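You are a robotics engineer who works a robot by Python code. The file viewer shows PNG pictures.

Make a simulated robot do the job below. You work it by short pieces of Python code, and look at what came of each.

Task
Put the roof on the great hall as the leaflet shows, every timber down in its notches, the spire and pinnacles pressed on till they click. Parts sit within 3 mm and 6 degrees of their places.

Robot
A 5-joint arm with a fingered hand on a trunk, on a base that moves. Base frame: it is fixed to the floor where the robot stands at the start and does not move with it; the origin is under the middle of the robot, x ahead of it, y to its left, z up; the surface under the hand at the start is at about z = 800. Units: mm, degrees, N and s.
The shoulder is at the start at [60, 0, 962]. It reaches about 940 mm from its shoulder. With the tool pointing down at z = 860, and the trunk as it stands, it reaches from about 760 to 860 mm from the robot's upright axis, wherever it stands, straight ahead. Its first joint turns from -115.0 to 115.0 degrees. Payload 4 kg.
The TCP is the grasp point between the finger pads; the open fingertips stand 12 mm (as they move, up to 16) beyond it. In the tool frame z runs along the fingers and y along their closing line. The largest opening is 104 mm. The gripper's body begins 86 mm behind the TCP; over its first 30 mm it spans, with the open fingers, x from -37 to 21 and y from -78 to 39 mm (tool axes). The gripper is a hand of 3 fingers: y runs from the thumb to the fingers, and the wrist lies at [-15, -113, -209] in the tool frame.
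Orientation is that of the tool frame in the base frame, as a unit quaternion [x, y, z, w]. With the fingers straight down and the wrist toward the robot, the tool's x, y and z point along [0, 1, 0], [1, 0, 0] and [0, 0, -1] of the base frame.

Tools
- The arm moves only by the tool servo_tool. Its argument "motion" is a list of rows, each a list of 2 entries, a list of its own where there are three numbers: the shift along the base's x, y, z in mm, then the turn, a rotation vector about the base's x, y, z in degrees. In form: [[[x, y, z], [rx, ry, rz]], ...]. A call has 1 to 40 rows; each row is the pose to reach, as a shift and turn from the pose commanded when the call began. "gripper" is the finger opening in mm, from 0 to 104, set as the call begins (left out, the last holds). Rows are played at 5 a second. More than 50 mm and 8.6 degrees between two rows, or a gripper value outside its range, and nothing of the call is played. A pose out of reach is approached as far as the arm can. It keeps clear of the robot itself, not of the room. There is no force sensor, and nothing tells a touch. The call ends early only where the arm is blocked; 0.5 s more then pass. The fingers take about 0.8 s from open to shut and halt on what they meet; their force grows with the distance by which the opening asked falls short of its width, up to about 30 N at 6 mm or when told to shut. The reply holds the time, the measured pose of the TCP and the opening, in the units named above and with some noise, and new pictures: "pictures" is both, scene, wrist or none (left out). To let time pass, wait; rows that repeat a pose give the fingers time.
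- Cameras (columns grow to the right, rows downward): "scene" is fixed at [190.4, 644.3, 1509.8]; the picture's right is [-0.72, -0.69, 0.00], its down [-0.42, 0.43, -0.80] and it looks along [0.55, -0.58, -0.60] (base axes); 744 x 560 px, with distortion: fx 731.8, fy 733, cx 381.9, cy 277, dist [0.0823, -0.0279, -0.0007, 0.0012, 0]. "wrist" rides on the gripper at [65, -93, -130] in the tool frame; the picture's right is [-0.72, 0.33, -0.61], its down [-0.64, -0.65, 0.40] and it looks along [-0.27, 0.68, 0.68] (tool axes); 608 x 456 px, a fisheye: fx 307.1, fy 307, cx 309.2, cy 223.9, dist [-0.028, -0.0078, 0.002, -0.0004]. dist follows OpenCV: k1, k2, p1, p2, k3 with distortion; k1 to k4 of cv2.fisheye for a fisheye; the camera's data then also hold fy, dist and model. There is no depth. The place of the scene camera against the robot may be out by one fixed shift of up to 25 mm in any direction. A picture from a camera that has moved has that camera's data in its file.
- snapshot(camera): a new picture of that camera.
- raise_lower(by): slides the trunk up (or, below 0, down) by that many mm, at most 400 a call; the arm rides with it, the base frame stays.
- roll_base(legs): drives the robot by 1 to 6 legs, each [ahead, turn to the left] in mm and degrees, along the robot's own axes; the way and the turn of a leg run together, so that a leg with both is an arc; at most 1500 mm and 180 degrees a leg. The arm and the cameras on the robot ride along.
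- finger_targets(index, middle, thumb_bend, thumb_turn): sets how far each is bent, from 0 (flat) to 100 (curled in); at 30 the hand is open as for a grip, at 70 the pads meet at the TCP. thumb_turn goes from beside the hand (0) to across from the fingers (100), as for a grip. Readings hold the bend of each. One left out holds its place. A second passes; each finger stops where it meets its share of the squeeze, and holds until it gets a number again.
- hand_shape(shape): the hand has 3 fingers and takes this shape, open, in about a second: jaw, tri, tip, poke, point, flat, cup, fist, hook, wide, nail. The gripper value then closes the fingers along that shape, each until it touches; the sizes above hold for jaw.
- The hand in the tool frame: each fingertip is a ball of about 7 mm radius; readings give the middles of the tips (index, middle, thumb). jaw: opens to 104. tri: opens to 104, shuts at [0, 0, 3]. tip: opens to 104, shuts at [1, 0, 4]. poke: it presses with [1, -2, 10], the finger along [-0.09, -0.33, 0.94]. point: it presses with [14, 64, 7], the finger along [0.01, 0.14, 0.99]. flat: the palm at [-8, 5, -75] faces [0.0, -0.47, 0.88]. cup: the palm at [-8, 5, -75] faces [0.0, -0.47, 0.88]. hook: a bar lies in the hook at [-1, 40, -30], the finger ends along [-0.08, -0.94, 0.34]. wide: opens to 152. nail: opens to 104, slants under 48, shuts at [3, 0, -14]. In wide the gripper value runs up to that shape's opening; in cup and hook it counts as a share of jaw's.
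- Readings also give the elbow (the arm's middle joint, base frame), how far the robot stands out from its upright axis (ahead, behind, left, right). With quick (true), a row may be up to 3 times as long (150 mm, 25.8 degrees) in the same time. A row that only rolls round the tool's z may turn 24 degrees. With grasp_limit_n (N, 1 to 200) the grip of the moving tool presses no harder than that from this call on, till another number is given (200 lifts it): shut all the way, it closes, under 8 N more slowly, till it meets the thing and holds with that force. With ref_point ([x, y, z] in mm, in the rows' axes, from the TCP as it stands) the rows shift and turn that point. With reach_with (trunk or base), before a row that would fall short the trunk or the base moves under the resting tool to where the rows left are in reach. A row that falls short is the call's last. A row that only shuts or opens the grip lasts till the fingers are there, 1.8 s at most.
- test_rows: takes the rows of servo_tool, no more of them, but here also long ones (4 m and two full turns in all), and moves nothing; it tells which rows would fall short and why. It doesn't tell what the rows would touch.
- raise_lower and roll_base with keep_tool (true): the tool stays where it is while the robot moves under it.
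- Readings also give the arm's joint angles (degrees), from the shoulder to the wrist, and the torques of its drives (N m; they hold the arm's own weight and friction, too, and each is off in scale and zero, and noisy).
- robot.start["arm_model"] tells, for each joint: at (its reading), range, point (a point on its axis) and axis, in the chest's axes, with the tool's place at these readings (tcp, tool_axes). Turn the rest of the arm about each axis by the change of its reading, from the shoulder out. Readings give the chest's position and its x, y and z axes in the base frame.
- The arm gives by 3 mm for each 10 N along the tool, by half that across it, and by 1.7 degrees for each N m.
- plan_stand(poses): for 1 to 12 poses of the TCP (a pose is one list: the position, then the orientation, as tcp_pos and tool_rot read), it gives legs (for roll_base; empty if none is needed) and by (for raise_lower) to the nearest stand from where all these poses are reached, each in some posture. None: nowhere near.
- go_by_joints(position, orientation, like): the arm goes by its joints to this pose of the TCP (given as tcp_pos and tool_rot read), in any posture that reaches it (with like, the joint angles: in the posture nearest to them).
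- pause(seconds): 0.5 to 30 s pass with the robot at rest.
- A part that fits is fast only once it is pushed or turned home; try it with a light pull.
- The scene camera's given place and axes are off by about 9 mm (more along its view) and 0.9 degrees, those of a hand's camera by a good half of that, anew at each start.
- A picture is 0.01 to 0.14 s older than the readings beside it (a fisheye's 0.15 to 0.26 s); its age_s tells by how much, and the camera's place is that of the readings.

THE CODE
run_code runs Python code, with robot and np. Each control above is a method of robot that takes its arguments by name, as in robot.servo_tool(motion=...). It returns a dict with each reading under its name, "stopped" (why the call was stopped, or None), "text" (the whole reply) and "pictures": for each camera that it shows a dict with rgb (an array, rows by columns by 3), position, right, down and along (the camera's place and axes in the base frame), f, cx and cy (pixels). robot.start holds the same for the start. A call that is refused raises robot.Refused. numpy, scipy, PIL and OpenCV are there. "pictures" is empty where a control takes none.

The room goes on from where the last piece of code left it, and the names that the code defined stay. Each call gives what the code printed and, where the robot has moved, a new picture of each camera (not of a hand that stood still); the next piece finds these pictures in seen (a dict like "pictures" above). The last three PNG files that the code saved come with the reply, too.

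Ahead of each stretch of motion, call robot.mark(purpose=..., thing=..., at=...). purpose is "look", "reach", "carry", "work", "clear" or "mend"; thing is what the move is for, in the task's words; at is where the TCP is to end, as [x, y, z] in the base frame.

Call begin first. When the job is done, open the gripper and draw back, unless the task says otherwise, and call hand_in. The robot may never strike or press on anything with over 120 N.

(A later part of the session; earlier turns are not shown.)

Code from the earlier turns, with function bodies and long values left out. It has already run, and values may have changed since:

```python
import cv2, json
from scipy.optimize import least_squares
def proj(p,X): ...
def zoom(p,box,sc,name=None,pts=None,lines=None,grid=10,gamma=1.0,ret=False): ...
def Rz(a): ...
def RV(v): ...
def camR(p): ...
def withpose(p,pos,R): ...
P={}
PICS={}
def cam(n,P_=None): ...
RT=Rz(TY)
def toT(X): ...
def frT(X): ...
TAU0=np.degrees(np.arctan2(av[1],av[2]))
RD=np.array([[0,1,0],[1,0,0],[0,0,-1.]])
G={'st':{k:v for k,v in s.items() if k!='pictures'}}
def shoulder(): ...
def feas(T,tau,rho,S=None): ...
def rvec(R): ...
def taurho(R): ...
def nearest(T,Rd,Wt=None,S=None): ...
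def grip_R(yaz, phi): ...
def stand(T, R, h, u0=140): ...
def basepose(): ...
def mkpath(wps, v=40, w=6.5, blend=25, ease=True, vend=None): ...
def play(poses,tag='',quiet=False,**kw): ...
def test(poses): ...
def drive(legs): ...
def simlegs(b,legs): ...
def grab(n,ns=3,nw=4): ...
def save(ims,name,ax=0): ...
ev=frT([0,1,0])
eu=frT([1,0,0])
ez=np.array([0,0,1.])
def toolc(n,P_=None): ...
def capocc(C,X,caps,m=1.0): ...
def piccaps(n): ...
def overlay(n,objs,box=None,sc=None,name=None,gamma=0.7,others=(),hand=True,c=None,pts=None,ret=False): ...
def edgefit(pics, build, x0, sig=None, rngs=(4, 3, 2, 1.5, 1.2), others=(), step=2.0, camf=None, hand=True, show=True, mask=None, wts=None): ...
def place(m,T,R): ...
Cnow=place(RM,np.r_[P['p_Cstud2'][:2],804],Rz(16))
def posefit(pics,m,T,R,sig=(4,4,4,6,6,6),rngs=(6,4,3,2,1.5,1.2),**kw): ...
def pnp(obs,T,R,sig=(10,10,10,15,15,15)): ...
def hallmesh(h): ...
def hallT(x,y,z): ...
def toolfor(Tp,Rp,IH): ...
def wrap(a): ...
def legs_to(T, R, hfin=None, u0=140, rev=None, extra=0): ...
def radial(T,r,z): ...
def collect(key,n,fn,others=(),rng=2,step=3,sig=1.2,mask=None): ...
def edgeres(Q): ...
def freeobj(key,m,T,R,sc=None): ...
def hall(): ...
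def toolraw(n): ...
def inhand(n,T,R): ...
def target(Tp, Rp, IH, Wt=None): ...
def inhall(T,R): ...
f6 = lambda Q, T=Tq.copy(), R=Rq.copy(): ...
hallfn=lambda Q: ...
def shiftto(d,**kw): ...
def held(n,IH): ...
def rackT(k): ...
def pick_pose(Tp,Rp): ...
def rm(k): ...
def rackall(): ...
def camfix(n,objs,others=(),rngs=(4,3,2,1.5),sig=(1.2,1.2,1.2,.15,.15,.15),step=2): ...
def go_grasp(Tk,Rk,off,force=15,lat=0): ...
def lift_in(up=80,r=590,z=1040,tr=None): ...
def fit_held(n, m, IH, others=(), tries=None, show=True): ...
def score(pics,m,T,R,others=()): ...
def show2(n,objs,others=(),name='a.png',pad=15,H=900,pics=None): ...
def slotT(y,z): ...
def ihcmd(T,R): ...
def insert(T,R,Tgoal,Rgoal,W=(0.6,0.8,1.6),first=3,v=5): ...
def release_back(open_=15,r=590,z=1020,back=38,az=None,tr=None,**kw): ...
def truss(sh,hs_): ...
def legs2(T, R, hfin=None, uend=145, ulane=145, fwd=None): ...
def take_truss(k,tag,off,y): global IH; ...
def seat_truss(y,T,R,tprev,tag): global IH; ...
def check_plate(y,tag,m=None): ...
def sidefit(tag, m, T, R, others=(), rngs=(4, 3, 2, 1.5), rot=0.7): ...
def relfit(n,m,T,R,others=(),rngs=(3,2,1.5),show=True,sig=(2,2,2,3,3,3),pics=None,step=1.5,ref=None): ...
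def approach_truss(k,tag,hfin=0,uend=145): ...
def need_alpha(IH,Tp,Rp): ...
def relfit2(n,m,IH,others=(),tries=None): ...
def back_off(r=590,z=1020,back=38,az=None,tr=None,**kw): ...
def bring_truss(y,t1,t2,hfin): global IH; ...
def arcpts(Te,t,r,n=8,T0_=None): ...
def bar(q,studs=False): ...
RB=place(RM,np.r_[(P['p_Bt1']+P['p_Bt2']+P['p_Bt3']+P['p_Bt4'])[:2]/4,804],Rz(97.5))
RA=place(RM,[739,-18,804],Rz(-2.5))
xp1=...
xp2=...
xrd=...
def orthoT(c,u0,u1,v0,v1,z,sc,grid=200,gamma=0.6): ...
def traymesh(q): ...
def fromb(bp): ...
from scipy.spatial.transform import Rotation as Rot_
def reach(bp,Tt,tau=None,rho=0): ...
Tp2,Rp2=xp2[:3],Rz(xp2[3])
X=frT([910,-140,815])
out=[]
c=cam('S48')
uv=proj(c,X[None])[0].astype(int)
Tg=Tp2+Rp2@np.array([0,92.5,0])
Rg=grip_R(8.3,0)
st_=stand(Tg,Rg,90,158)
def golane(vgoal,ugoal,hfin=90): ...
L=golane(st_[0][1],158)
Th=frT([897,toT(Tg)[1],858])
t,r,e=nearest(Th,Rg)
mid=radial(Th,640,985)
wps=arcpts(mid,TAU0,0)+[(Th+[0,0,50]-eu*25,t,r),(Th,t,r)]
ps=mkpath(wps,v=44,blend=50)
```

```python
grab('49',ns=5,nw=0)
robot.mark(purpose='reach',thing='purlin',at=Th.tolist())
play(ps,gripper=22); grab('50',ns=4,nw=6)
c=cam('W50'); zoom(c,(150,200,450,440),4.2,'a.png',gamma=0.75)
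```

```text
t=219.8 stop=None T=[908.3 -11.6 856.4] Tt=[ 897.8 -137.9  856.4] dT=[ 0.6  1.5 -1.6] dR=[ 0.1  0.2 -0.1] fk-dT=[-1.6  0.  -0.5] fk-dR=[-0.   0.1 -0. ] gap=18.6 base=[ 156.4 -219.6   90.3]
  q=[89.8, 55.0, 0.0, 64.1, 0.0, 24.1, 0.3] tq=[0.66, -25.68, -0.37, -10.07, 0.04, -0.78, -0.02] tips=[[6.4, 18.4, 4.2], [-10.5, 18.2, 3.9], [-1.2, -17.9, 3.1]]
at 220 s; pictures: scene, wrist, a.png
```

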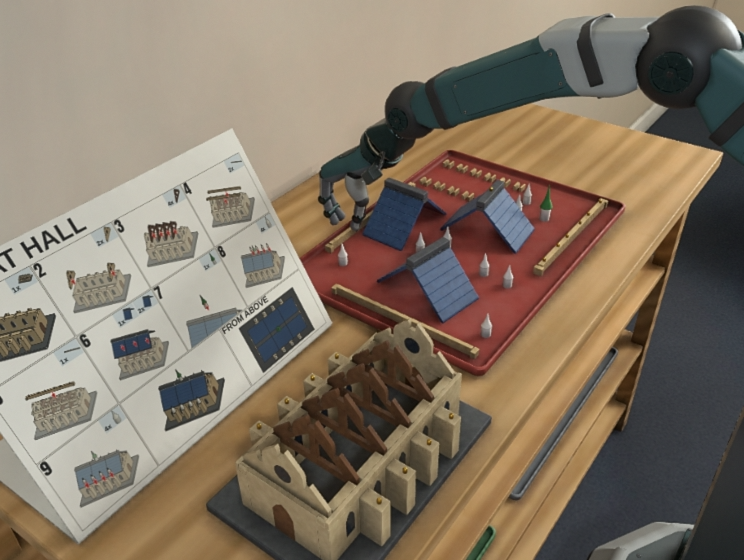

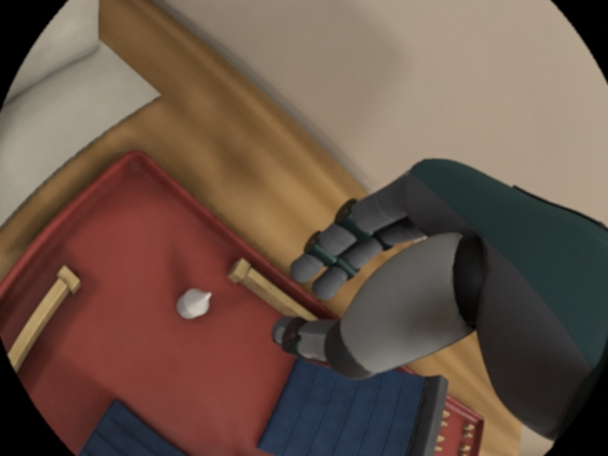

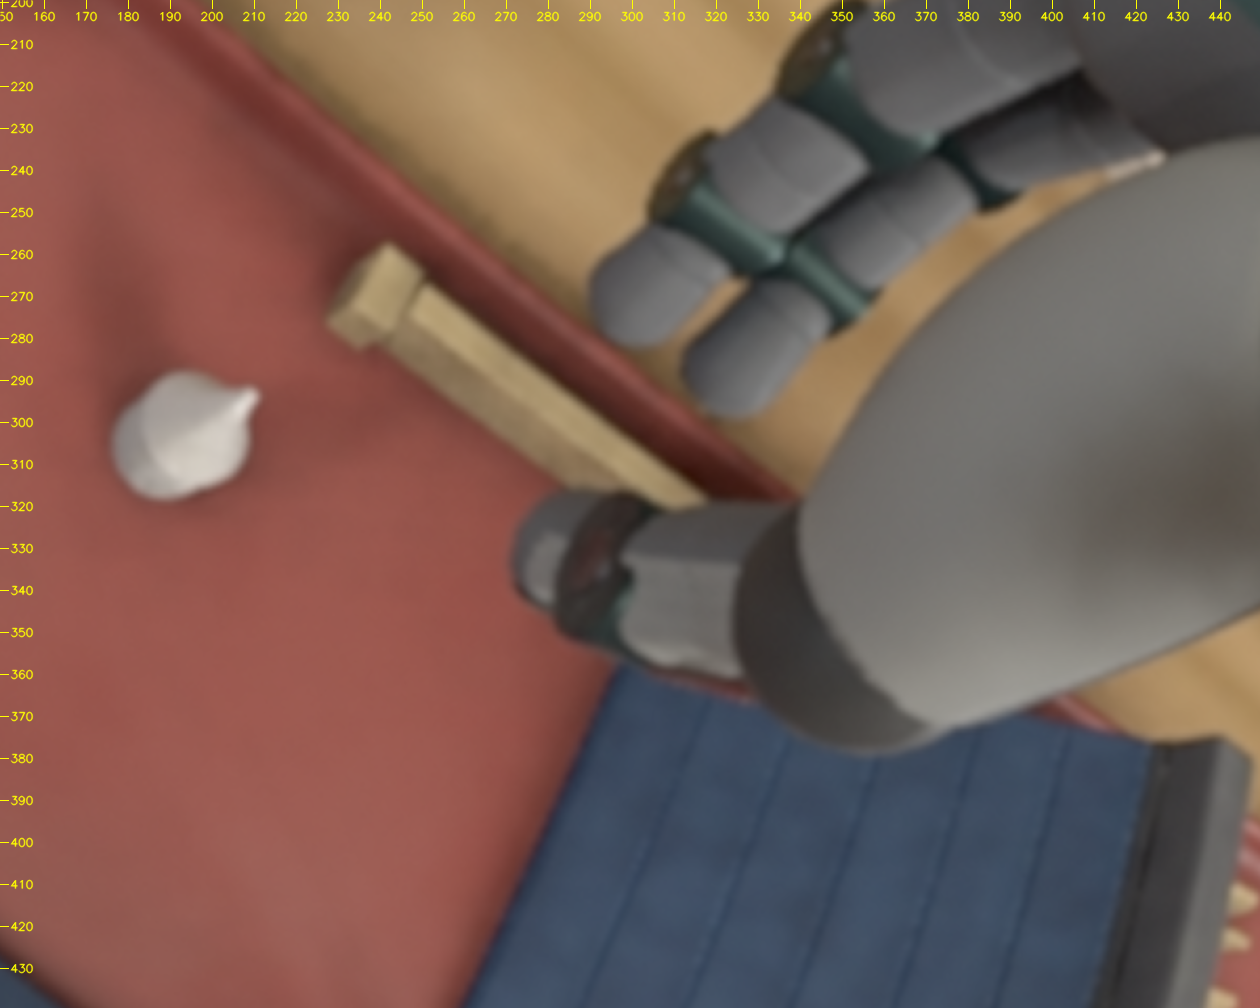

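```python
def xsec(n,axis,s0,s1,a0,a1,z0=795,z1=835,sc=12,hand=True):
    # back-projected mean colour on a cross-section (axis 'u': bar runs along u, section in v-z)
    c=cam(n); A=np.arange(a0,a1,1/sc); Z=np.arange(z1,z0,-1/sc); ZZ,AA=np.meshgrid(Z,A,indexing='ij'); acc=0; k=0
    for s in np.linspace(s0,s1,15):
        Q=np.c_[np.full(AA.size,s),AA.ravel(),ZZ.ravel()] if axis=='u' else np.c_[AA.ravel(),np.full(AA.size,s),ZZ.ravel()]
        X=Q[:,:1]*eu+Q[:,1:2]*ev+Q[:,2:]*ez
        uv=proj(c,X).reshape(*AA.shape,2).astype(np.float32); acc=acc+cv2.remap(c['rgbf'] if 'rgbf' in c else c['rgb'].astype(np.float32),uv[...,0],uv[...,1],cv2.INTER_CUBIC); k+=1
    im=(255*(np.clip(acc/k,0,255)/255)**.7).astype(np.uint8)
    for a in range(int(np.ceil(a0/5))*5,int(a1),5):
        if a%10==0: cv2.putText(im,str(a),(int((a-a0)*sc)-10,12),0,0.4,(255,255,0),1,cv2.LINE_AA)
        for z in range(int(np.ceil(z0/5))*5,int(z1),5): cv2.drawMarker(im,(int(round((a-a0)*sc)),int(round((z1-z)*sc))),(0,255,255),0,5,1)
    for z in range(int(np.ceil(z0/10))*10,int(z1),10): cv2.putText(im,str(z),(2,int((z1-z)*sc)+4),0,0.4,(255,255,0),1,cv2.LINE_AA)
    cv2.putText(im,n,(40,30),0,0.6,(255,255,255),1,cv2.LINE_AA)
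    return im
X=frT([720,-12,815]); out=[]
for n in PICS:
    if n[0]!='W': continue
    c=cam(n); Xs=np.array([frT([u,-12,815]) for u in (690,720,750)]); d=X-c['position']
    if d@c['along']<0: continue
    uv=proj(c,Xs)
    if (np.hypot(uv[:,0]-309,uv[:,1]-224)<315).all() and (uv[:,1]>0).all() and (uv[:,1]<456).all() and not capocc(c['position'],Xs,piccaps(n)).any(): dd=toT(d); out.append((round(np.linalg.norm(d)),n,round(np.degrees(np.arctan2(-dd[2],dd[1])))))
print(sorted(out))
print(toT(cam('W50')['position']))
```

```text
[(302, 'W15', 91), (368, 'W20', 62), (448, 'W1', 106), (448, 'W7', 100), (482, 'W0', 92)]
[817.4 -74.  978.6]
at 220 s; pictures: none, as the robot has not moved
```

```python
ims=[xsec(n,'u',700,740,-40,10) for n in ('W15','W20','W1','S49')]
ims2=[xsec('W50','u',800,820,-40,10),xsec('W50','v',-100,-70,895,945)]
ims3=[xsec('W50','v',-145,-125,895,945),xsec('S49','v',-170,-130,895,945)]
save([np.concatenate(ims[:2],1),np.concatenate(ims[2:],1)],'a.png',0)
save([np.concatenate(ims2,1),np.concatenate(ims3,1)],'b.png',0)
```

```text
at 220 s; pictures: a.png, b.png
```

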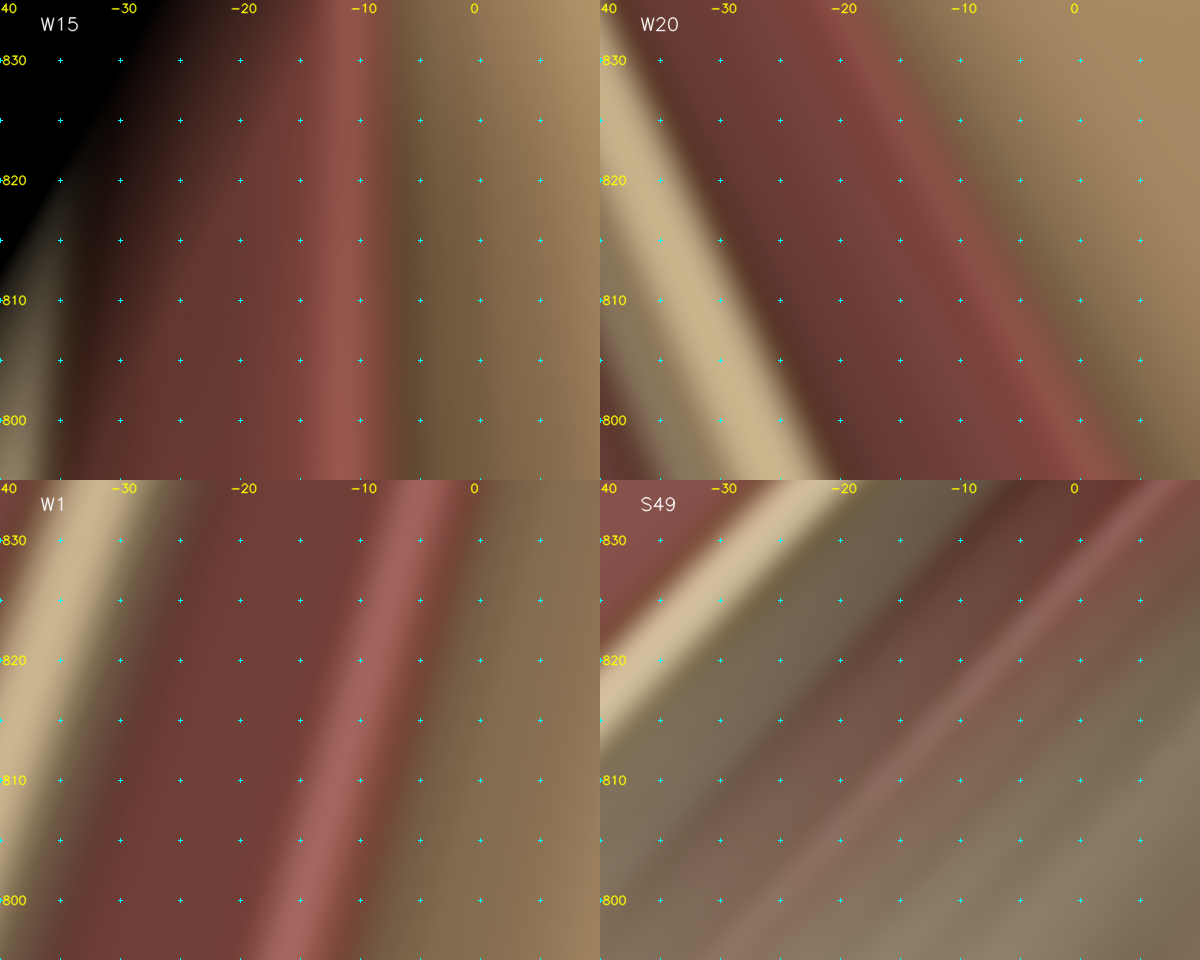

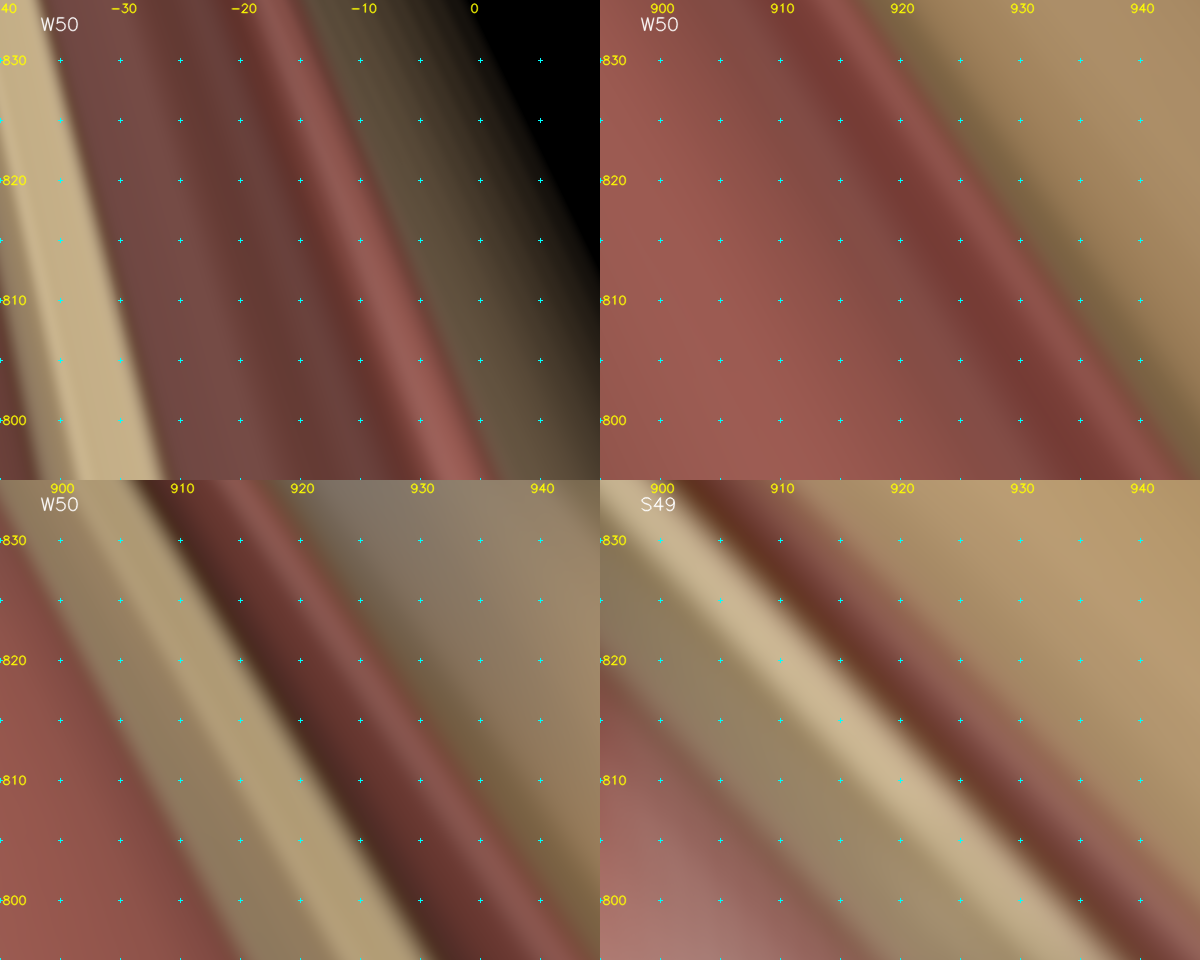

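```python
mp=bar([6.4,12.9,115.8,12.2,9.8,123.0]); MP=mp
RMm=RB[0]
def rpose(O):
    V=O[1]; M=O[0].V; a=V-V.mean(0); b=M-M.mean(0); U,S_,Vt=np.linalg.svd(a.T@b); R=U@np.diag([1,1,np.linalg.det(U@Vt)])@Vt; return V.mean(0)-R@M.mean(0),R
TB,RBr=rpose(RB); TA,RAr=rpose(RA); TC,RCr=rpose(Cnow); print(TB,rvec(RBr),TA,rvec(RAr),TC,rvec(RCr))
w='W50'; P['e_t'+w][:]=0; P['e_r'+w][:]=0; base=cam(w); Rb=camR(base)
def build(x):
    return [place(mp,xp2[:3]+x[6:9],Rz(xp2[3]+x[9])),place(mp,xp1[:3]+x[10:13],Rz(xp1[3]+x[13])),place(RMm,TB+x[14:17],Rz(x[17])@RBr)]
camf=lambda n,x: withpose(base,base['position']+x[:3],RV(x[3:6])@Rb) if n==w else cam(n)
x=edgefit([w,'S49'],build,np.zeros(18),sig=[1.5]*3+[.15]*3+[3,3,1.5,1]*3,rngs=(6,4,3,2,1.5,1.2),others=[RA,Cnow,hall()],camf=camf,step=1.5)
P['e_t'+w]=x[:3].copy(); P['e_r'+w]=x[3:6].copy(); objs=build(x)
print('p2',toT(xp2[:3]+x[6:9]),xp2[3]+x[9],'p1',toT(xp1[:3]+x[10:13]),xp1[3]+x[13],'B',toT(TB+x[14:17]),'tool',toT(toolc(w)[0]),'cmd',toT(G['T']))
overlay(w,objs,box=(0,220,470,456),sc=3,name='a.png')
overlay('S49',objs,box=(315,165,455,305),sc=7,name='b.png',others=[RA])
c=cam('S50'); Tt,Rt=toolc(w); tips=np.array(G['st']['fingertips'])@Rt.T+Tt
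zoom(c,(305,185,385,260),12,'c.png',pts=proj(c,tips),gamma=.7)
```

```text
[ 881.  -126.7  804. ] [ 0.  -0.  97.5] [739. -18. 804.] [ 0.  -0.  -2.5] [ 769.  -206.1  804. ] [ 0. -0. 16.]
fit [-1.4, -1.24, -0.19, -0.07, 0.02, 0.05, 0.6, 0.32, -0.78, 0.16, 0.55, -0.24, -0.38, -0.01, -2.65, 3.74, 1.53, -0.28] +- [0.55, 0.61, 0.54, 0.12, 0.13, 0.07, 0.59, 0.5, 0.56, 0.14, 0.46, 0.5, 0.58, 0.07, 0.5, 0.51, 0.46, 0.2] n {'W50': 465, 'S49': 1447} mad 0.18
p2 [ 910.8 -231.5  807.6] 8.428474197876355 p1 [717.  -37.4 806.3] 98.21274138349898 B [ 852.7 -244.   805.5] tool [ 895.3 -140.   855.6] cmd [ 897.  -139.3  858. ]
at 220 s; pictures: a.png, b.png, c.png
```

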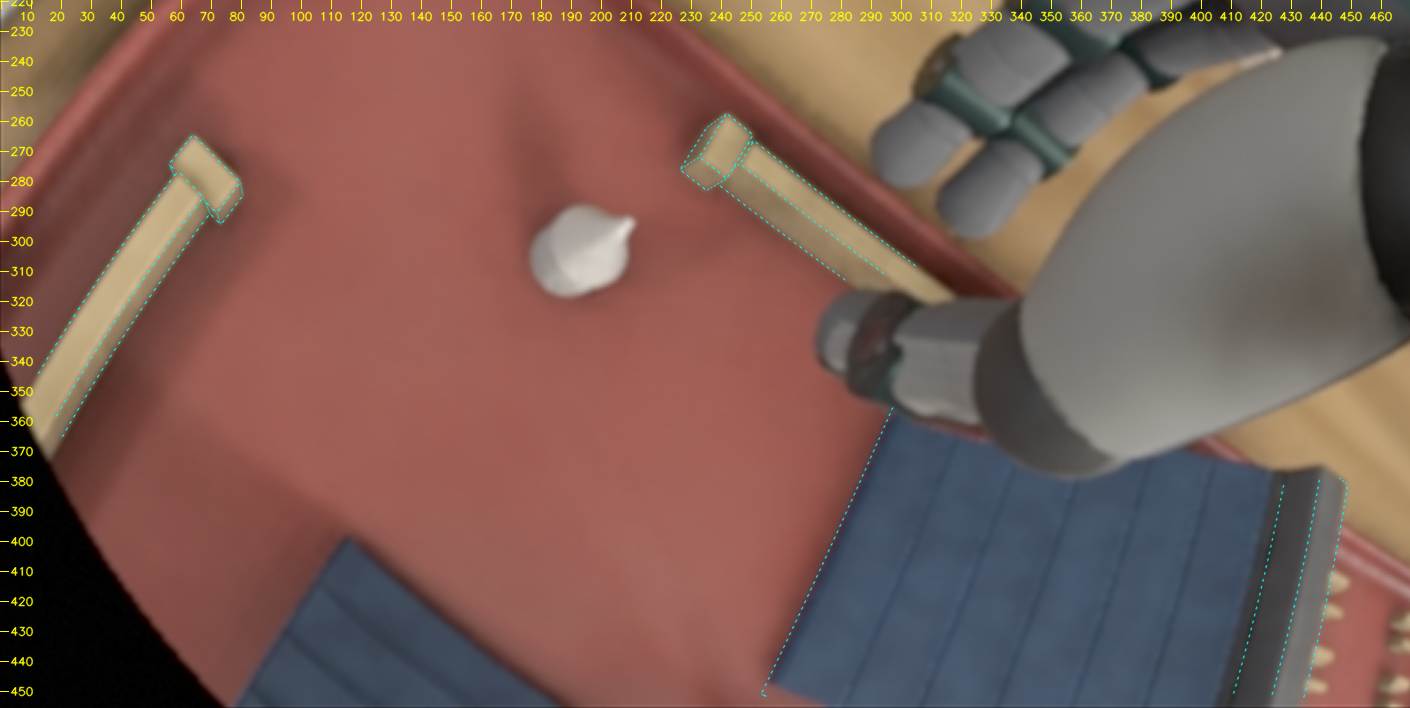

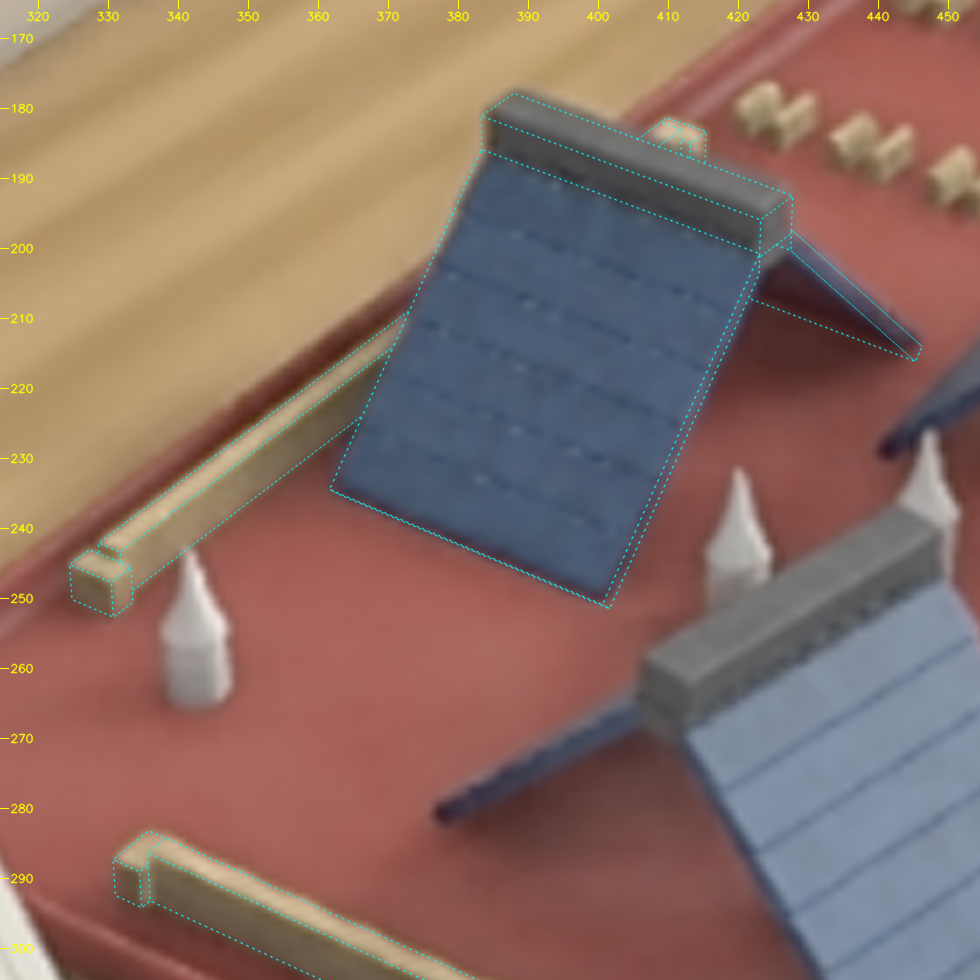

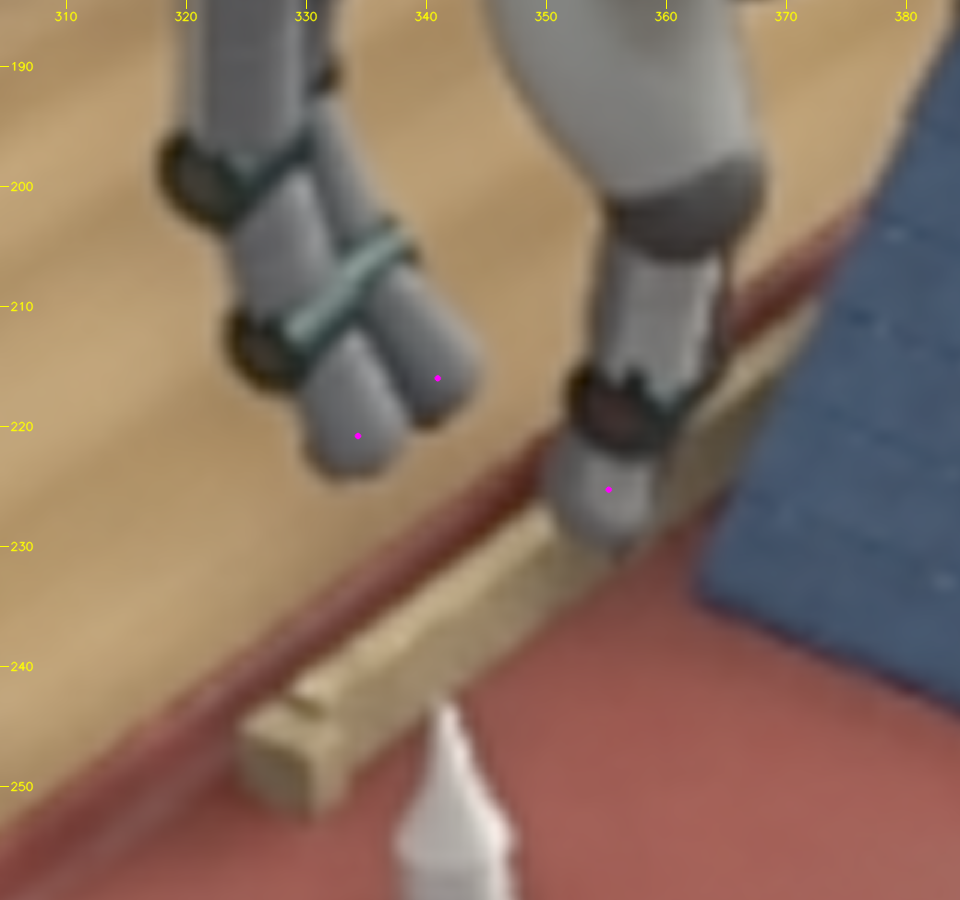

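```python
T2,R2=xp2[:3]+x[6:9],Rz(xp2[3]+x[9]); xp1n=np.r_[xp1[:3]+x[10:13],xp1[3]+x[13]]; TB=TB+x[14:17]; RBr=Rz(x[17])@RBr; RB=place(RMm,TB,RBr)
off=toolc('W50')[0]-G['T']; top=T2+R2@np.array([0,92.5,12.9]); ex=R2[:,0]
fy=12.8
def tcp(a,b): return top+ex*(a-fy)+ez*(b+4)-off
t,r,e=nearest(tcp(4,-4),grip_R(8.4,0)); print(t,r,e)
p1=mkpath([(tcp(12,18),t,r),(tcp(11.5,4),t,r)],v=12,blend=8)
p2=[(T,feas(T,t,r)) for T in [tcp(9,1.8),tcp(6.5,-0.5),tcp(4.6,-2.8),tcp(4.2,-4.6)]]
robot.mark(purpose='reach',thing='purlin',at=p2[-1][0].tolist())
play(p1+p2,gripper=11); grab('51',ns=3,nw=4)
a=zoom(cam('W51'),(220,230,380,370),6,ret=True,gamma=.7); b=zoom(cam('S51'),(315,195,395,265),12,ret=True,gamma=.7); save([a,b],'a.png',1)
```

```text
36.9970712164628 0.052509839114615306 [0. 0. 0.]
t=222.2 stop=None T=[913.  -11.8 820.3] Tt=[ 902.5 -138.8  820.3] dT=[-0.7 -0.4 -2. ] dR=[ 0.1  0.  -0.1] fk-dT=[0.6 1.2 0.7] fk-dR=[-0.   0.   0.1] gap=11.6 base=[ 156.3 -219.6   90.3]
  q=[89.8, 59.4, 0.0, 61.8, 0.0, 21.8, 0.2] tq=[0.69, -25.75, -0.32, -9.62, 0.02, -0.64, -0.01] tips=[[6.1, 11.8, 3.6], [-11.7, 11.9, 3.0], [1.0, -13.6, 3.1]]
at 222 s; pictures: scene, wrist, a.png
```

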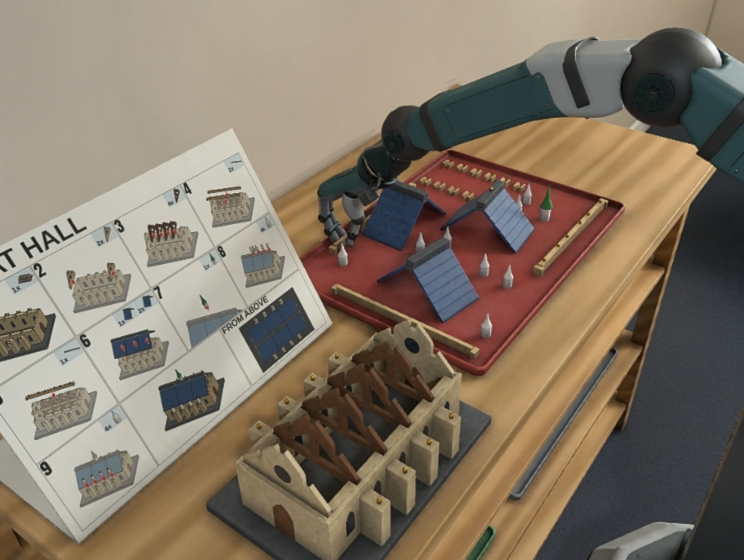

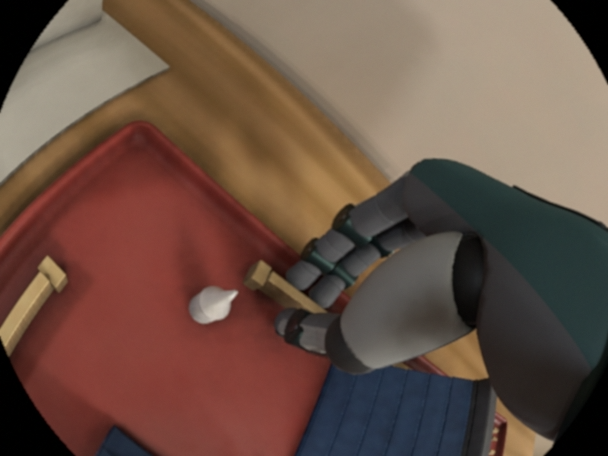

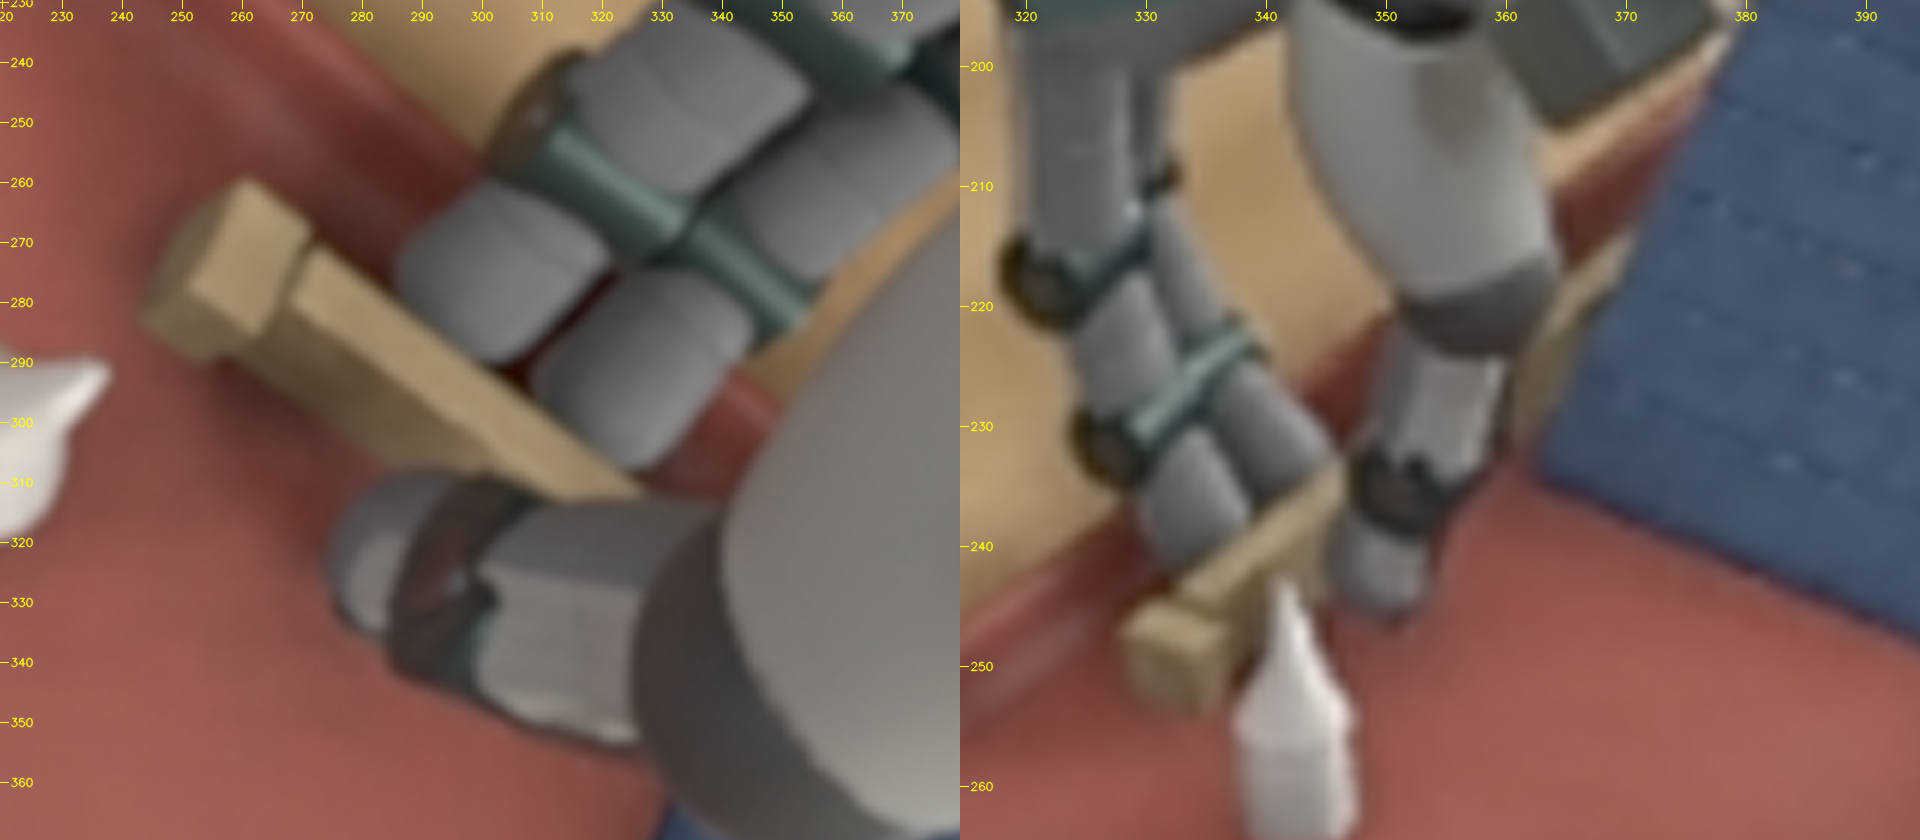

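```python
def jointfit(tag,objs0,others=(),sigs=None,stag=None,rngs=(6,4,3,2,1.5,1.2),e0=None):
    # wrist camera error and the poses of a few parts, from both cameras
    w='W'+tag; P['e_t'+w][:]=0; P['e_r'+w][:]=0; base=cam(w); Rb=camR(base); n=len(objs0)
    cs=[T+R@m.V.mean(0) for m,T,R in objs0]
    def poses(x): return [(cs[i]+x[6+6*i:9+6*i]+RV(x[9+6*i:12+6*i])@(T-cs[i]),RV(x[9+6*i:12+6*i])@R) for i,(m,T,R) in enumerate(objs0)]
    build=lambda x:[place(objs0[i][0],*p) for i,p in enumerate(poses(x))]
    camf=lambda nn,x: withpose(base,base['position']+x[:3],RV(x[3:6])@Rb) if nn==w else cam(nn)
    sig=[1.5]*3+[.15]*3+sum([list(s) for s in sigs],[])
    x=edgefit([w,'S'+(stag or tag)],build,np.zeros(6+6*n),sig=sig,rngs=rngs,others=others,camf=camf,step=1.5,show=False)
    P['e_t'+w]=x[:3].copy(); P['e_r'+w]=x[3:6].copy(); ps=poses(x)
    print('cam err',RT.T@x[:3],x[3:6],'tool-cmd',RT.T@(toolc(w)[0]-PICS[w]['cmd'][0]))
    for (m,T0_,R0_),(T,R) in zip(objs0,ps): print('  part',toT(T),rvec(RT.T@R),'moved',RT.T@(T-T0_),'score',round(score([w],m,T,R,others),2),round(score(['S'+(stag or tag)],m,T,R,others),2))
    return ps
FIX=(.3,.3,.3,.05,.05,.05); FLAT=(3,3,1,.2,.2,2); FREE=(3,3,2,3,3,3)
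robot.mark(purpose='reach',thing='purlin',at=G['T'].tolist())
play([(G['T']+ex*1.5,G['R'])],gripper=0,grasp_limit_n=18); grab('52',ns=3,nw=4)
ps=jointfit('52',[(mp,T2-ex*7.5,R2),(mp,xp1n[:3],Rz(xp1n[3])),(RMm,TB,RBr)],others=[RA,Cnow],sigs=[(3,3,.7,.3,3,2),FIX,FIX])
T,R=ps[0]; IH=inhand('W52',T,R); print('tcp in part',-IH[1].T@IH[0],rvec(IH[1]@RD))
a=overlay('W52',[place(mp,T,R)],box=(220,230,380,370),sc=6,ret=True,others=[RB]); b=overlay('S52',[place(mp,T,R)],box=(315,170,435,275),sc=8,ret=True,others=[RB]); save([a,b],'a.png',1)
```

```text
t=223.0 stop=None T=[915.4  -9.4 820.7] Tt=[ 905.2 -136.7  820.7] dT=[ 0.3  1.7 -1.6] dR=[ 0.2  0.1 -0.1] fk-dT=[-0.1 -1.   0.2] fk-dR=[-0.1 -0.1 -0. ] gap=2.9 base=[ 156.5 -219.6   90.3]
  q=[89.8, 59.7, 0.0, 61.2, 0.0, 22.1, 0.3] tq=[0.49, -26.54, -0.4, -9.95, 0.0, -0.85, 0.02] tips=[[5.7, 5.8, 3.8], [-10.7, 7.5, 4.4], [0.7, -9.5, 3.6]]
cam err [ 0.7 -1.8 -0.1] [ 0. -0.  0.] tool-cmd [-0.1  0.1 -2.7]
  part [ 902.3 -231.4  807.4] [0.  0.3 1. ] moved [-1.   0.2 -0.2] score 0.22 0.46
  part [716.9 -37.4 806.2] [-0.  -0.  90.2] moved [-0.  -0.1 -0.1] score 0.81 0.89
  part [ 852.7 -243.8  805.6] [ 0.   0.  89.2] moved [0.  0.2 0.1] score 0.71 0.73
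tcp in part [ 3.9 93.  12.2] [ 0.3 -0.3 -0.7]
at 223 s; pictures: scene, wrist, a.png
```

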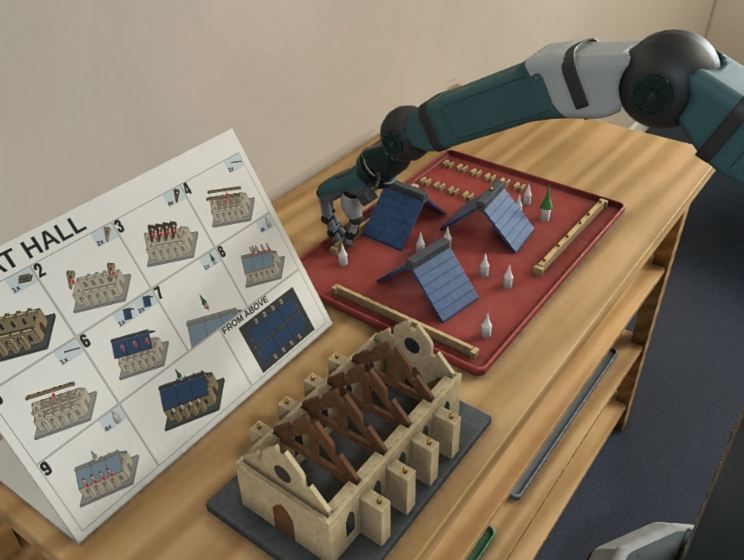

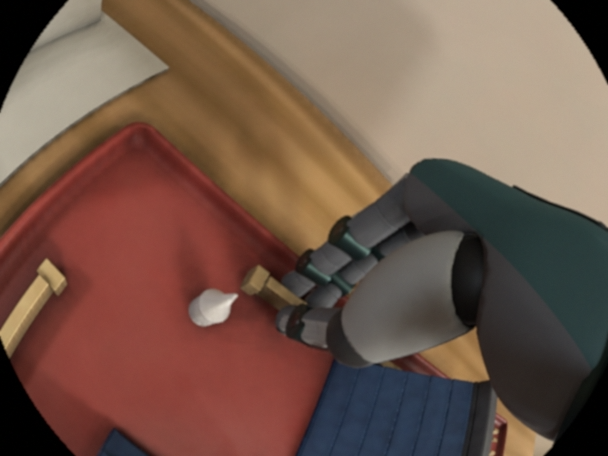

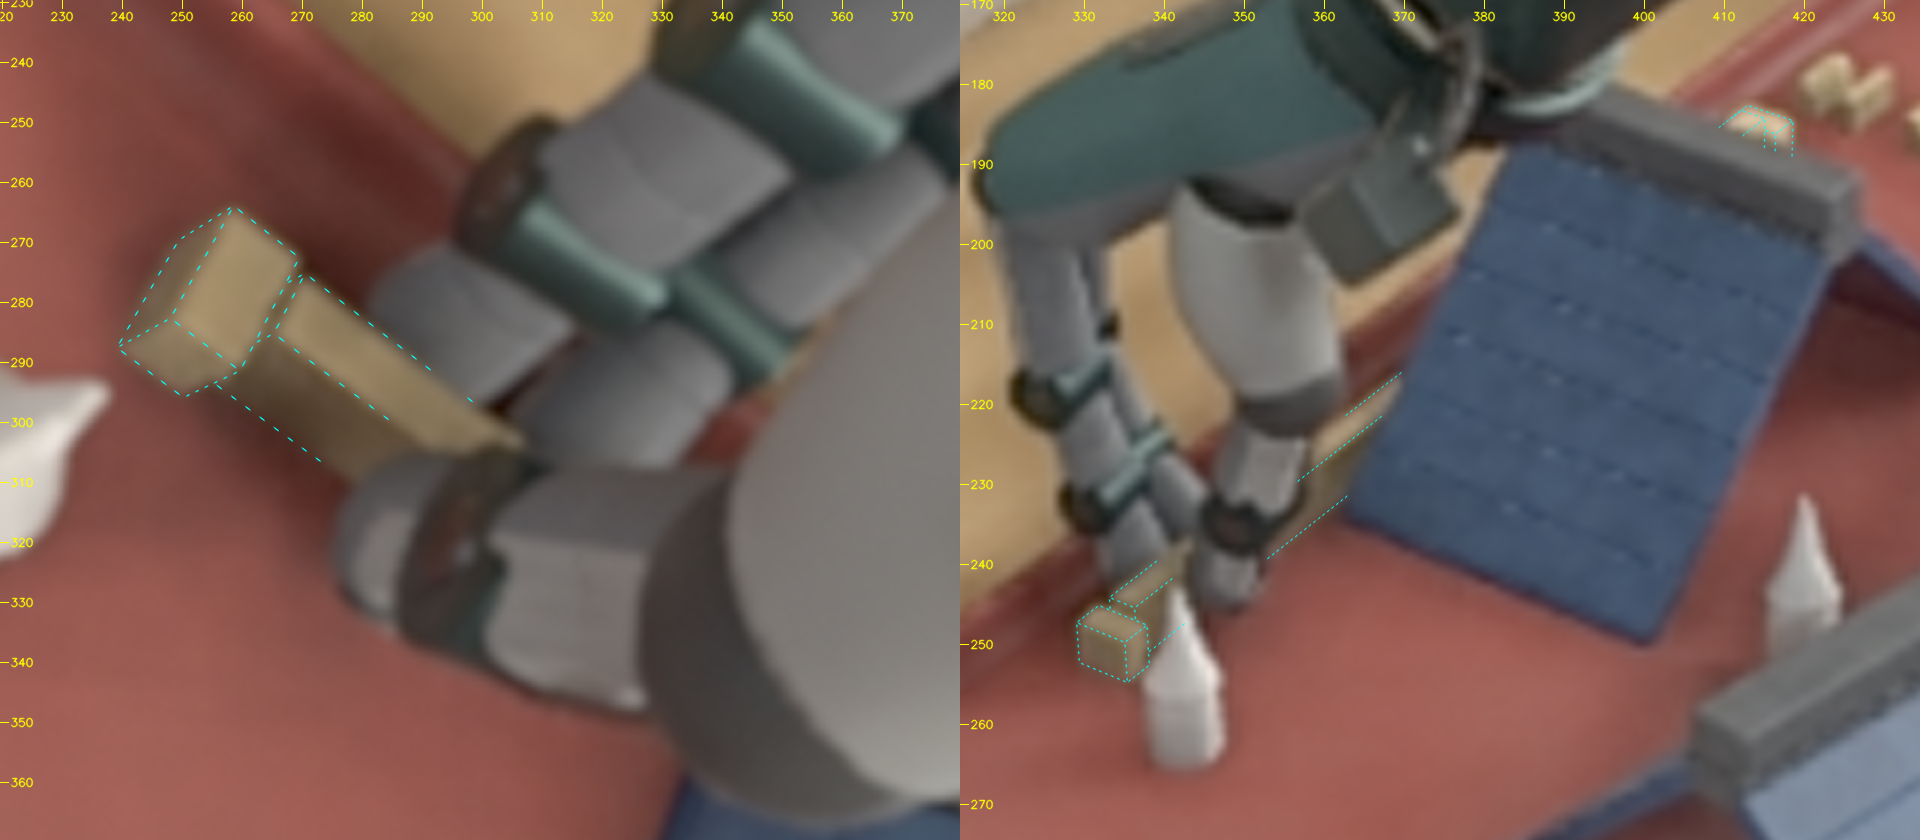

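```python
t,r,_=taurho(G['R']); T0_=G['T'].copy()
ps=[(T0_+[0,0,4],G['R']),(T0_+[0,0,11]+ex*1.5,G['R'])]; G['T']=ps[-1][0]
ps+=mkpath([(T0_+[0,0,35]+ex*8,t,r),(T0_+[0,0,95]+ex*8,t,r),(T0_+[0,0,150]-ex*40,t,r)],v=25,blend=25); G['T']=T0_
robot.mark(purpose='carry',thing='purlin',at=ps[-1][0].tolist())
play(ps); grab('53',ns=3,nw=4)
T,R,ih=fit_held('53',mp,IH,others=[RB,RA,Cnow],tries=[(0,0,0),(0,2,0),(0,-2,0),(0,0,2),(0,0,-2),(0,4,0),(0,-4,0)])
print(toT(T),rvec(RT.T@R))
show2('53',[place(mp,T,R)])
```

```text
t=225.4 stop=None T=[875.6 -16.9 972.3] Tt=[ 864.7 -138.6  972.3] dT=[0.  0.1 0. ] dR=[ 0.2 -0.1 -0.2] fk-dT=[ 0.2  0.6 -1.7] fk-dR=[-0.1  0.1 -0. ] gap=1.5 base=[ 156.2 -219.7   90.3]
  q=[89.8, 41.1, 0.0, 70.0, 0.0, 31.9, 0.3] tq=[0.3, -23.16, -0.34, -11.14, 0.02, -0.69, 0.0] tips=[[8.8, 5.7, 3.7], [-10.4, 7.9, 4.6], [1.2, -8.5, 3.2]]
fit [1.25, -0.84, -2.1, -0.6, 1.24, -0.18] +- [0.26, 0.22, 0.36, 0.22, 0.73, 0.09] n {'W53': 328, 'S53': 427} mad 0.33
score 0.6 tcp in part [-2.  94.8 17.2] rot vs last [ 4.9  1.6 -1.9]
[ 871.  -231.7  951.4] [1.6 5.1 2.9]
at 225 s; pictures: scene, wrist, a.png
```

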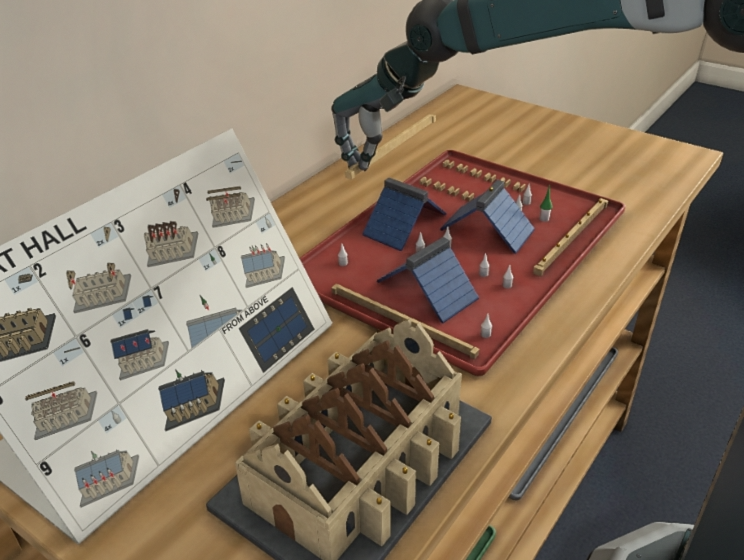

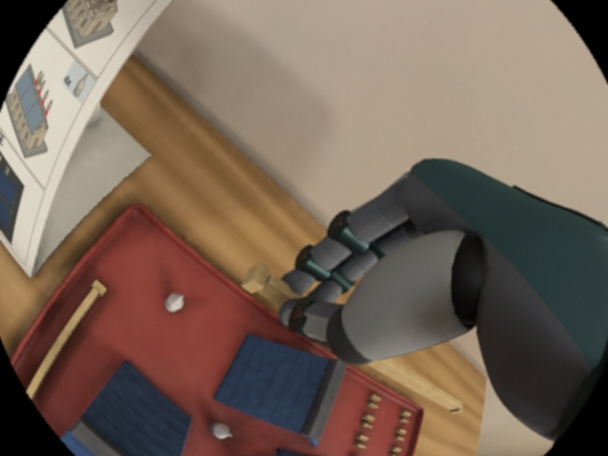

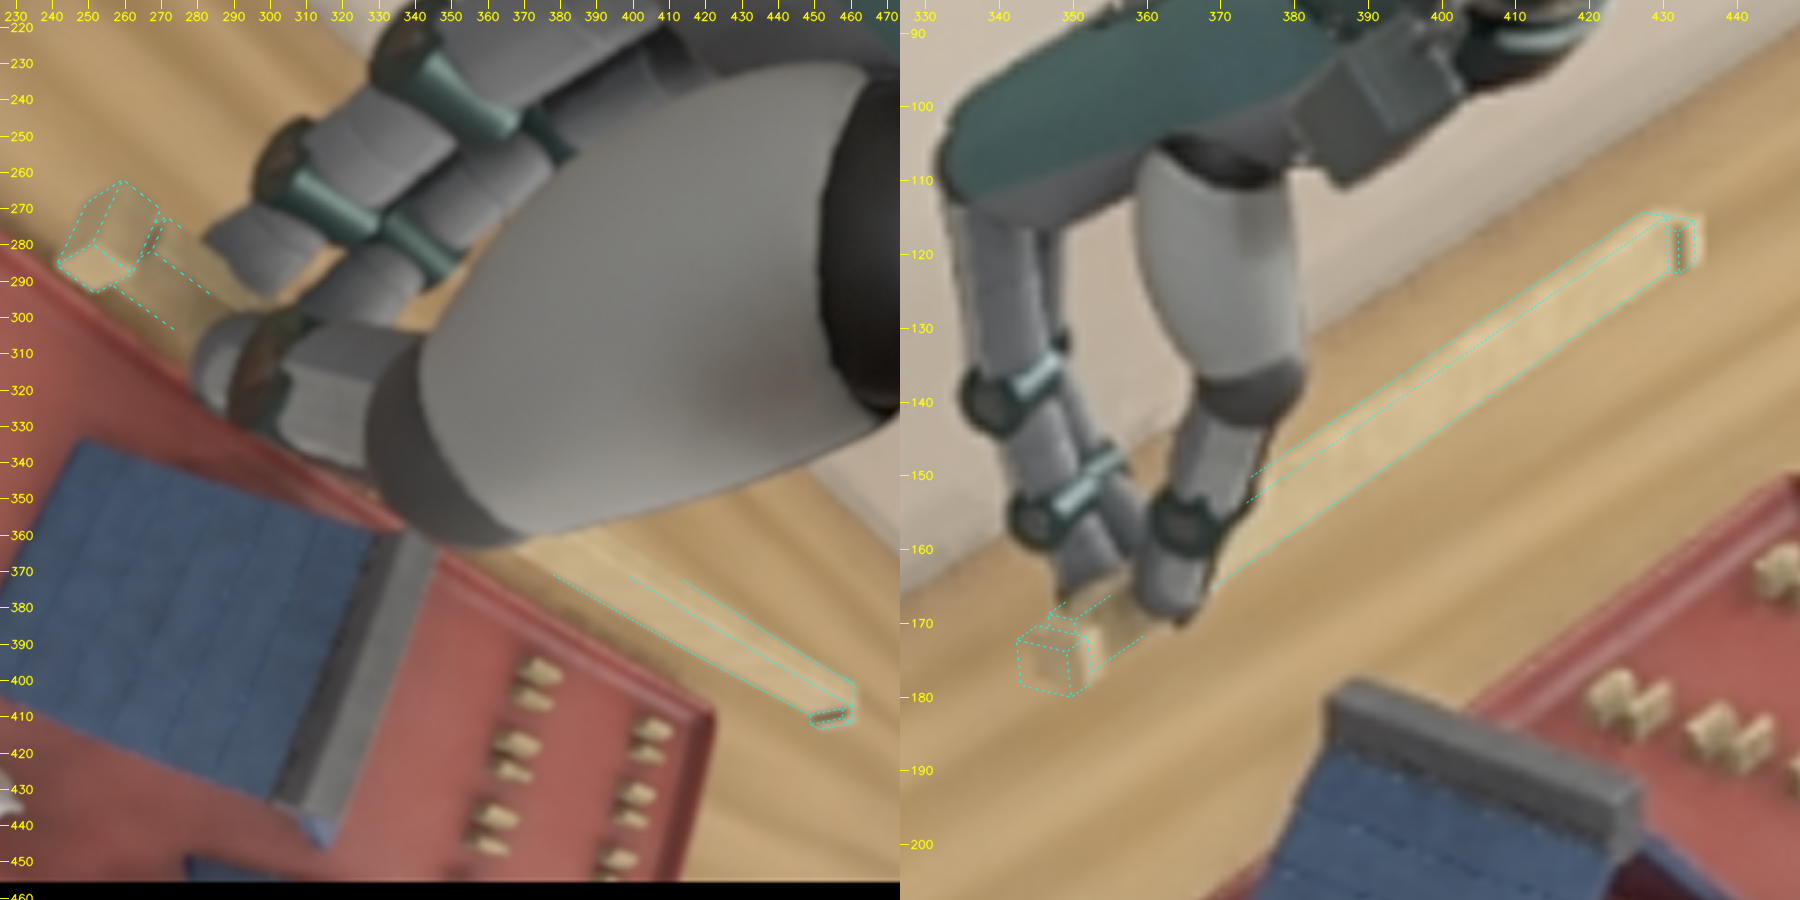

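```python
Tn,Rn=T,R
Tt,Rt=toolc('W53')
ps=jointfit('53',[(mp,Tn+np.array([0,0,2.5]),Rn),(mp,xp1n[:3],Rz(xp1n[3])),(RMm,TB,RBr)],others=[RA,Cnow],sigs=[(3,3,3,2,3,2),FIX,FIX],rngs=(4,3,2,1.5,1.2))
T,R=ps[0]; ih=inhand('W53',T,R); Tt,Rt=toolc('W53'); print('tcp in part',-ih[1].T@ih[0],rvec(ih[1]@RD))
print('tips in part',(np.array(G['st']['fingertips'])@Rt.T+Tt-T)@R)
a=zoom(cam('W52'),(230,240,350,350),7.5,ret=True,gamma=.7); b=zoom(cam('W53'),(230,240,350,350),7.5,ret=True,gamma=.7); save([a,b],'b.png',1)
show2('53',[place(mp,T,R)])
```

```text
cam err [-0.3  0.7 -5. ] [-0.4  0.1  0.1] tool-cmd [ 0.6  1.1 -5.7]
  part [ 866.6 -227.9  954. ] [2.7 9.2 4.2] moved [-4.4  3.8  0.2] score 0.59 0.73
  part [716.7 -36.9 806.7] [-0.  -0.  90.2] moved [-0.3  0.5  0.5] score 0.61 0.89
  part [ 853.2 -244.8  805.8] [ 0.   0.  89.2] moved [ 0.5 -0.8  0.2] score 0.63 0.68
tcp in part [ 3.6 90.8  8.3] [ 9.1  2.9 -3.8]
tips in part [[10.4 99.   5.2]
 [11.4 79.7  5.5]
 [-4.2 92.3  3.7]]
at 225 s; pictures: b.png, a.png
```

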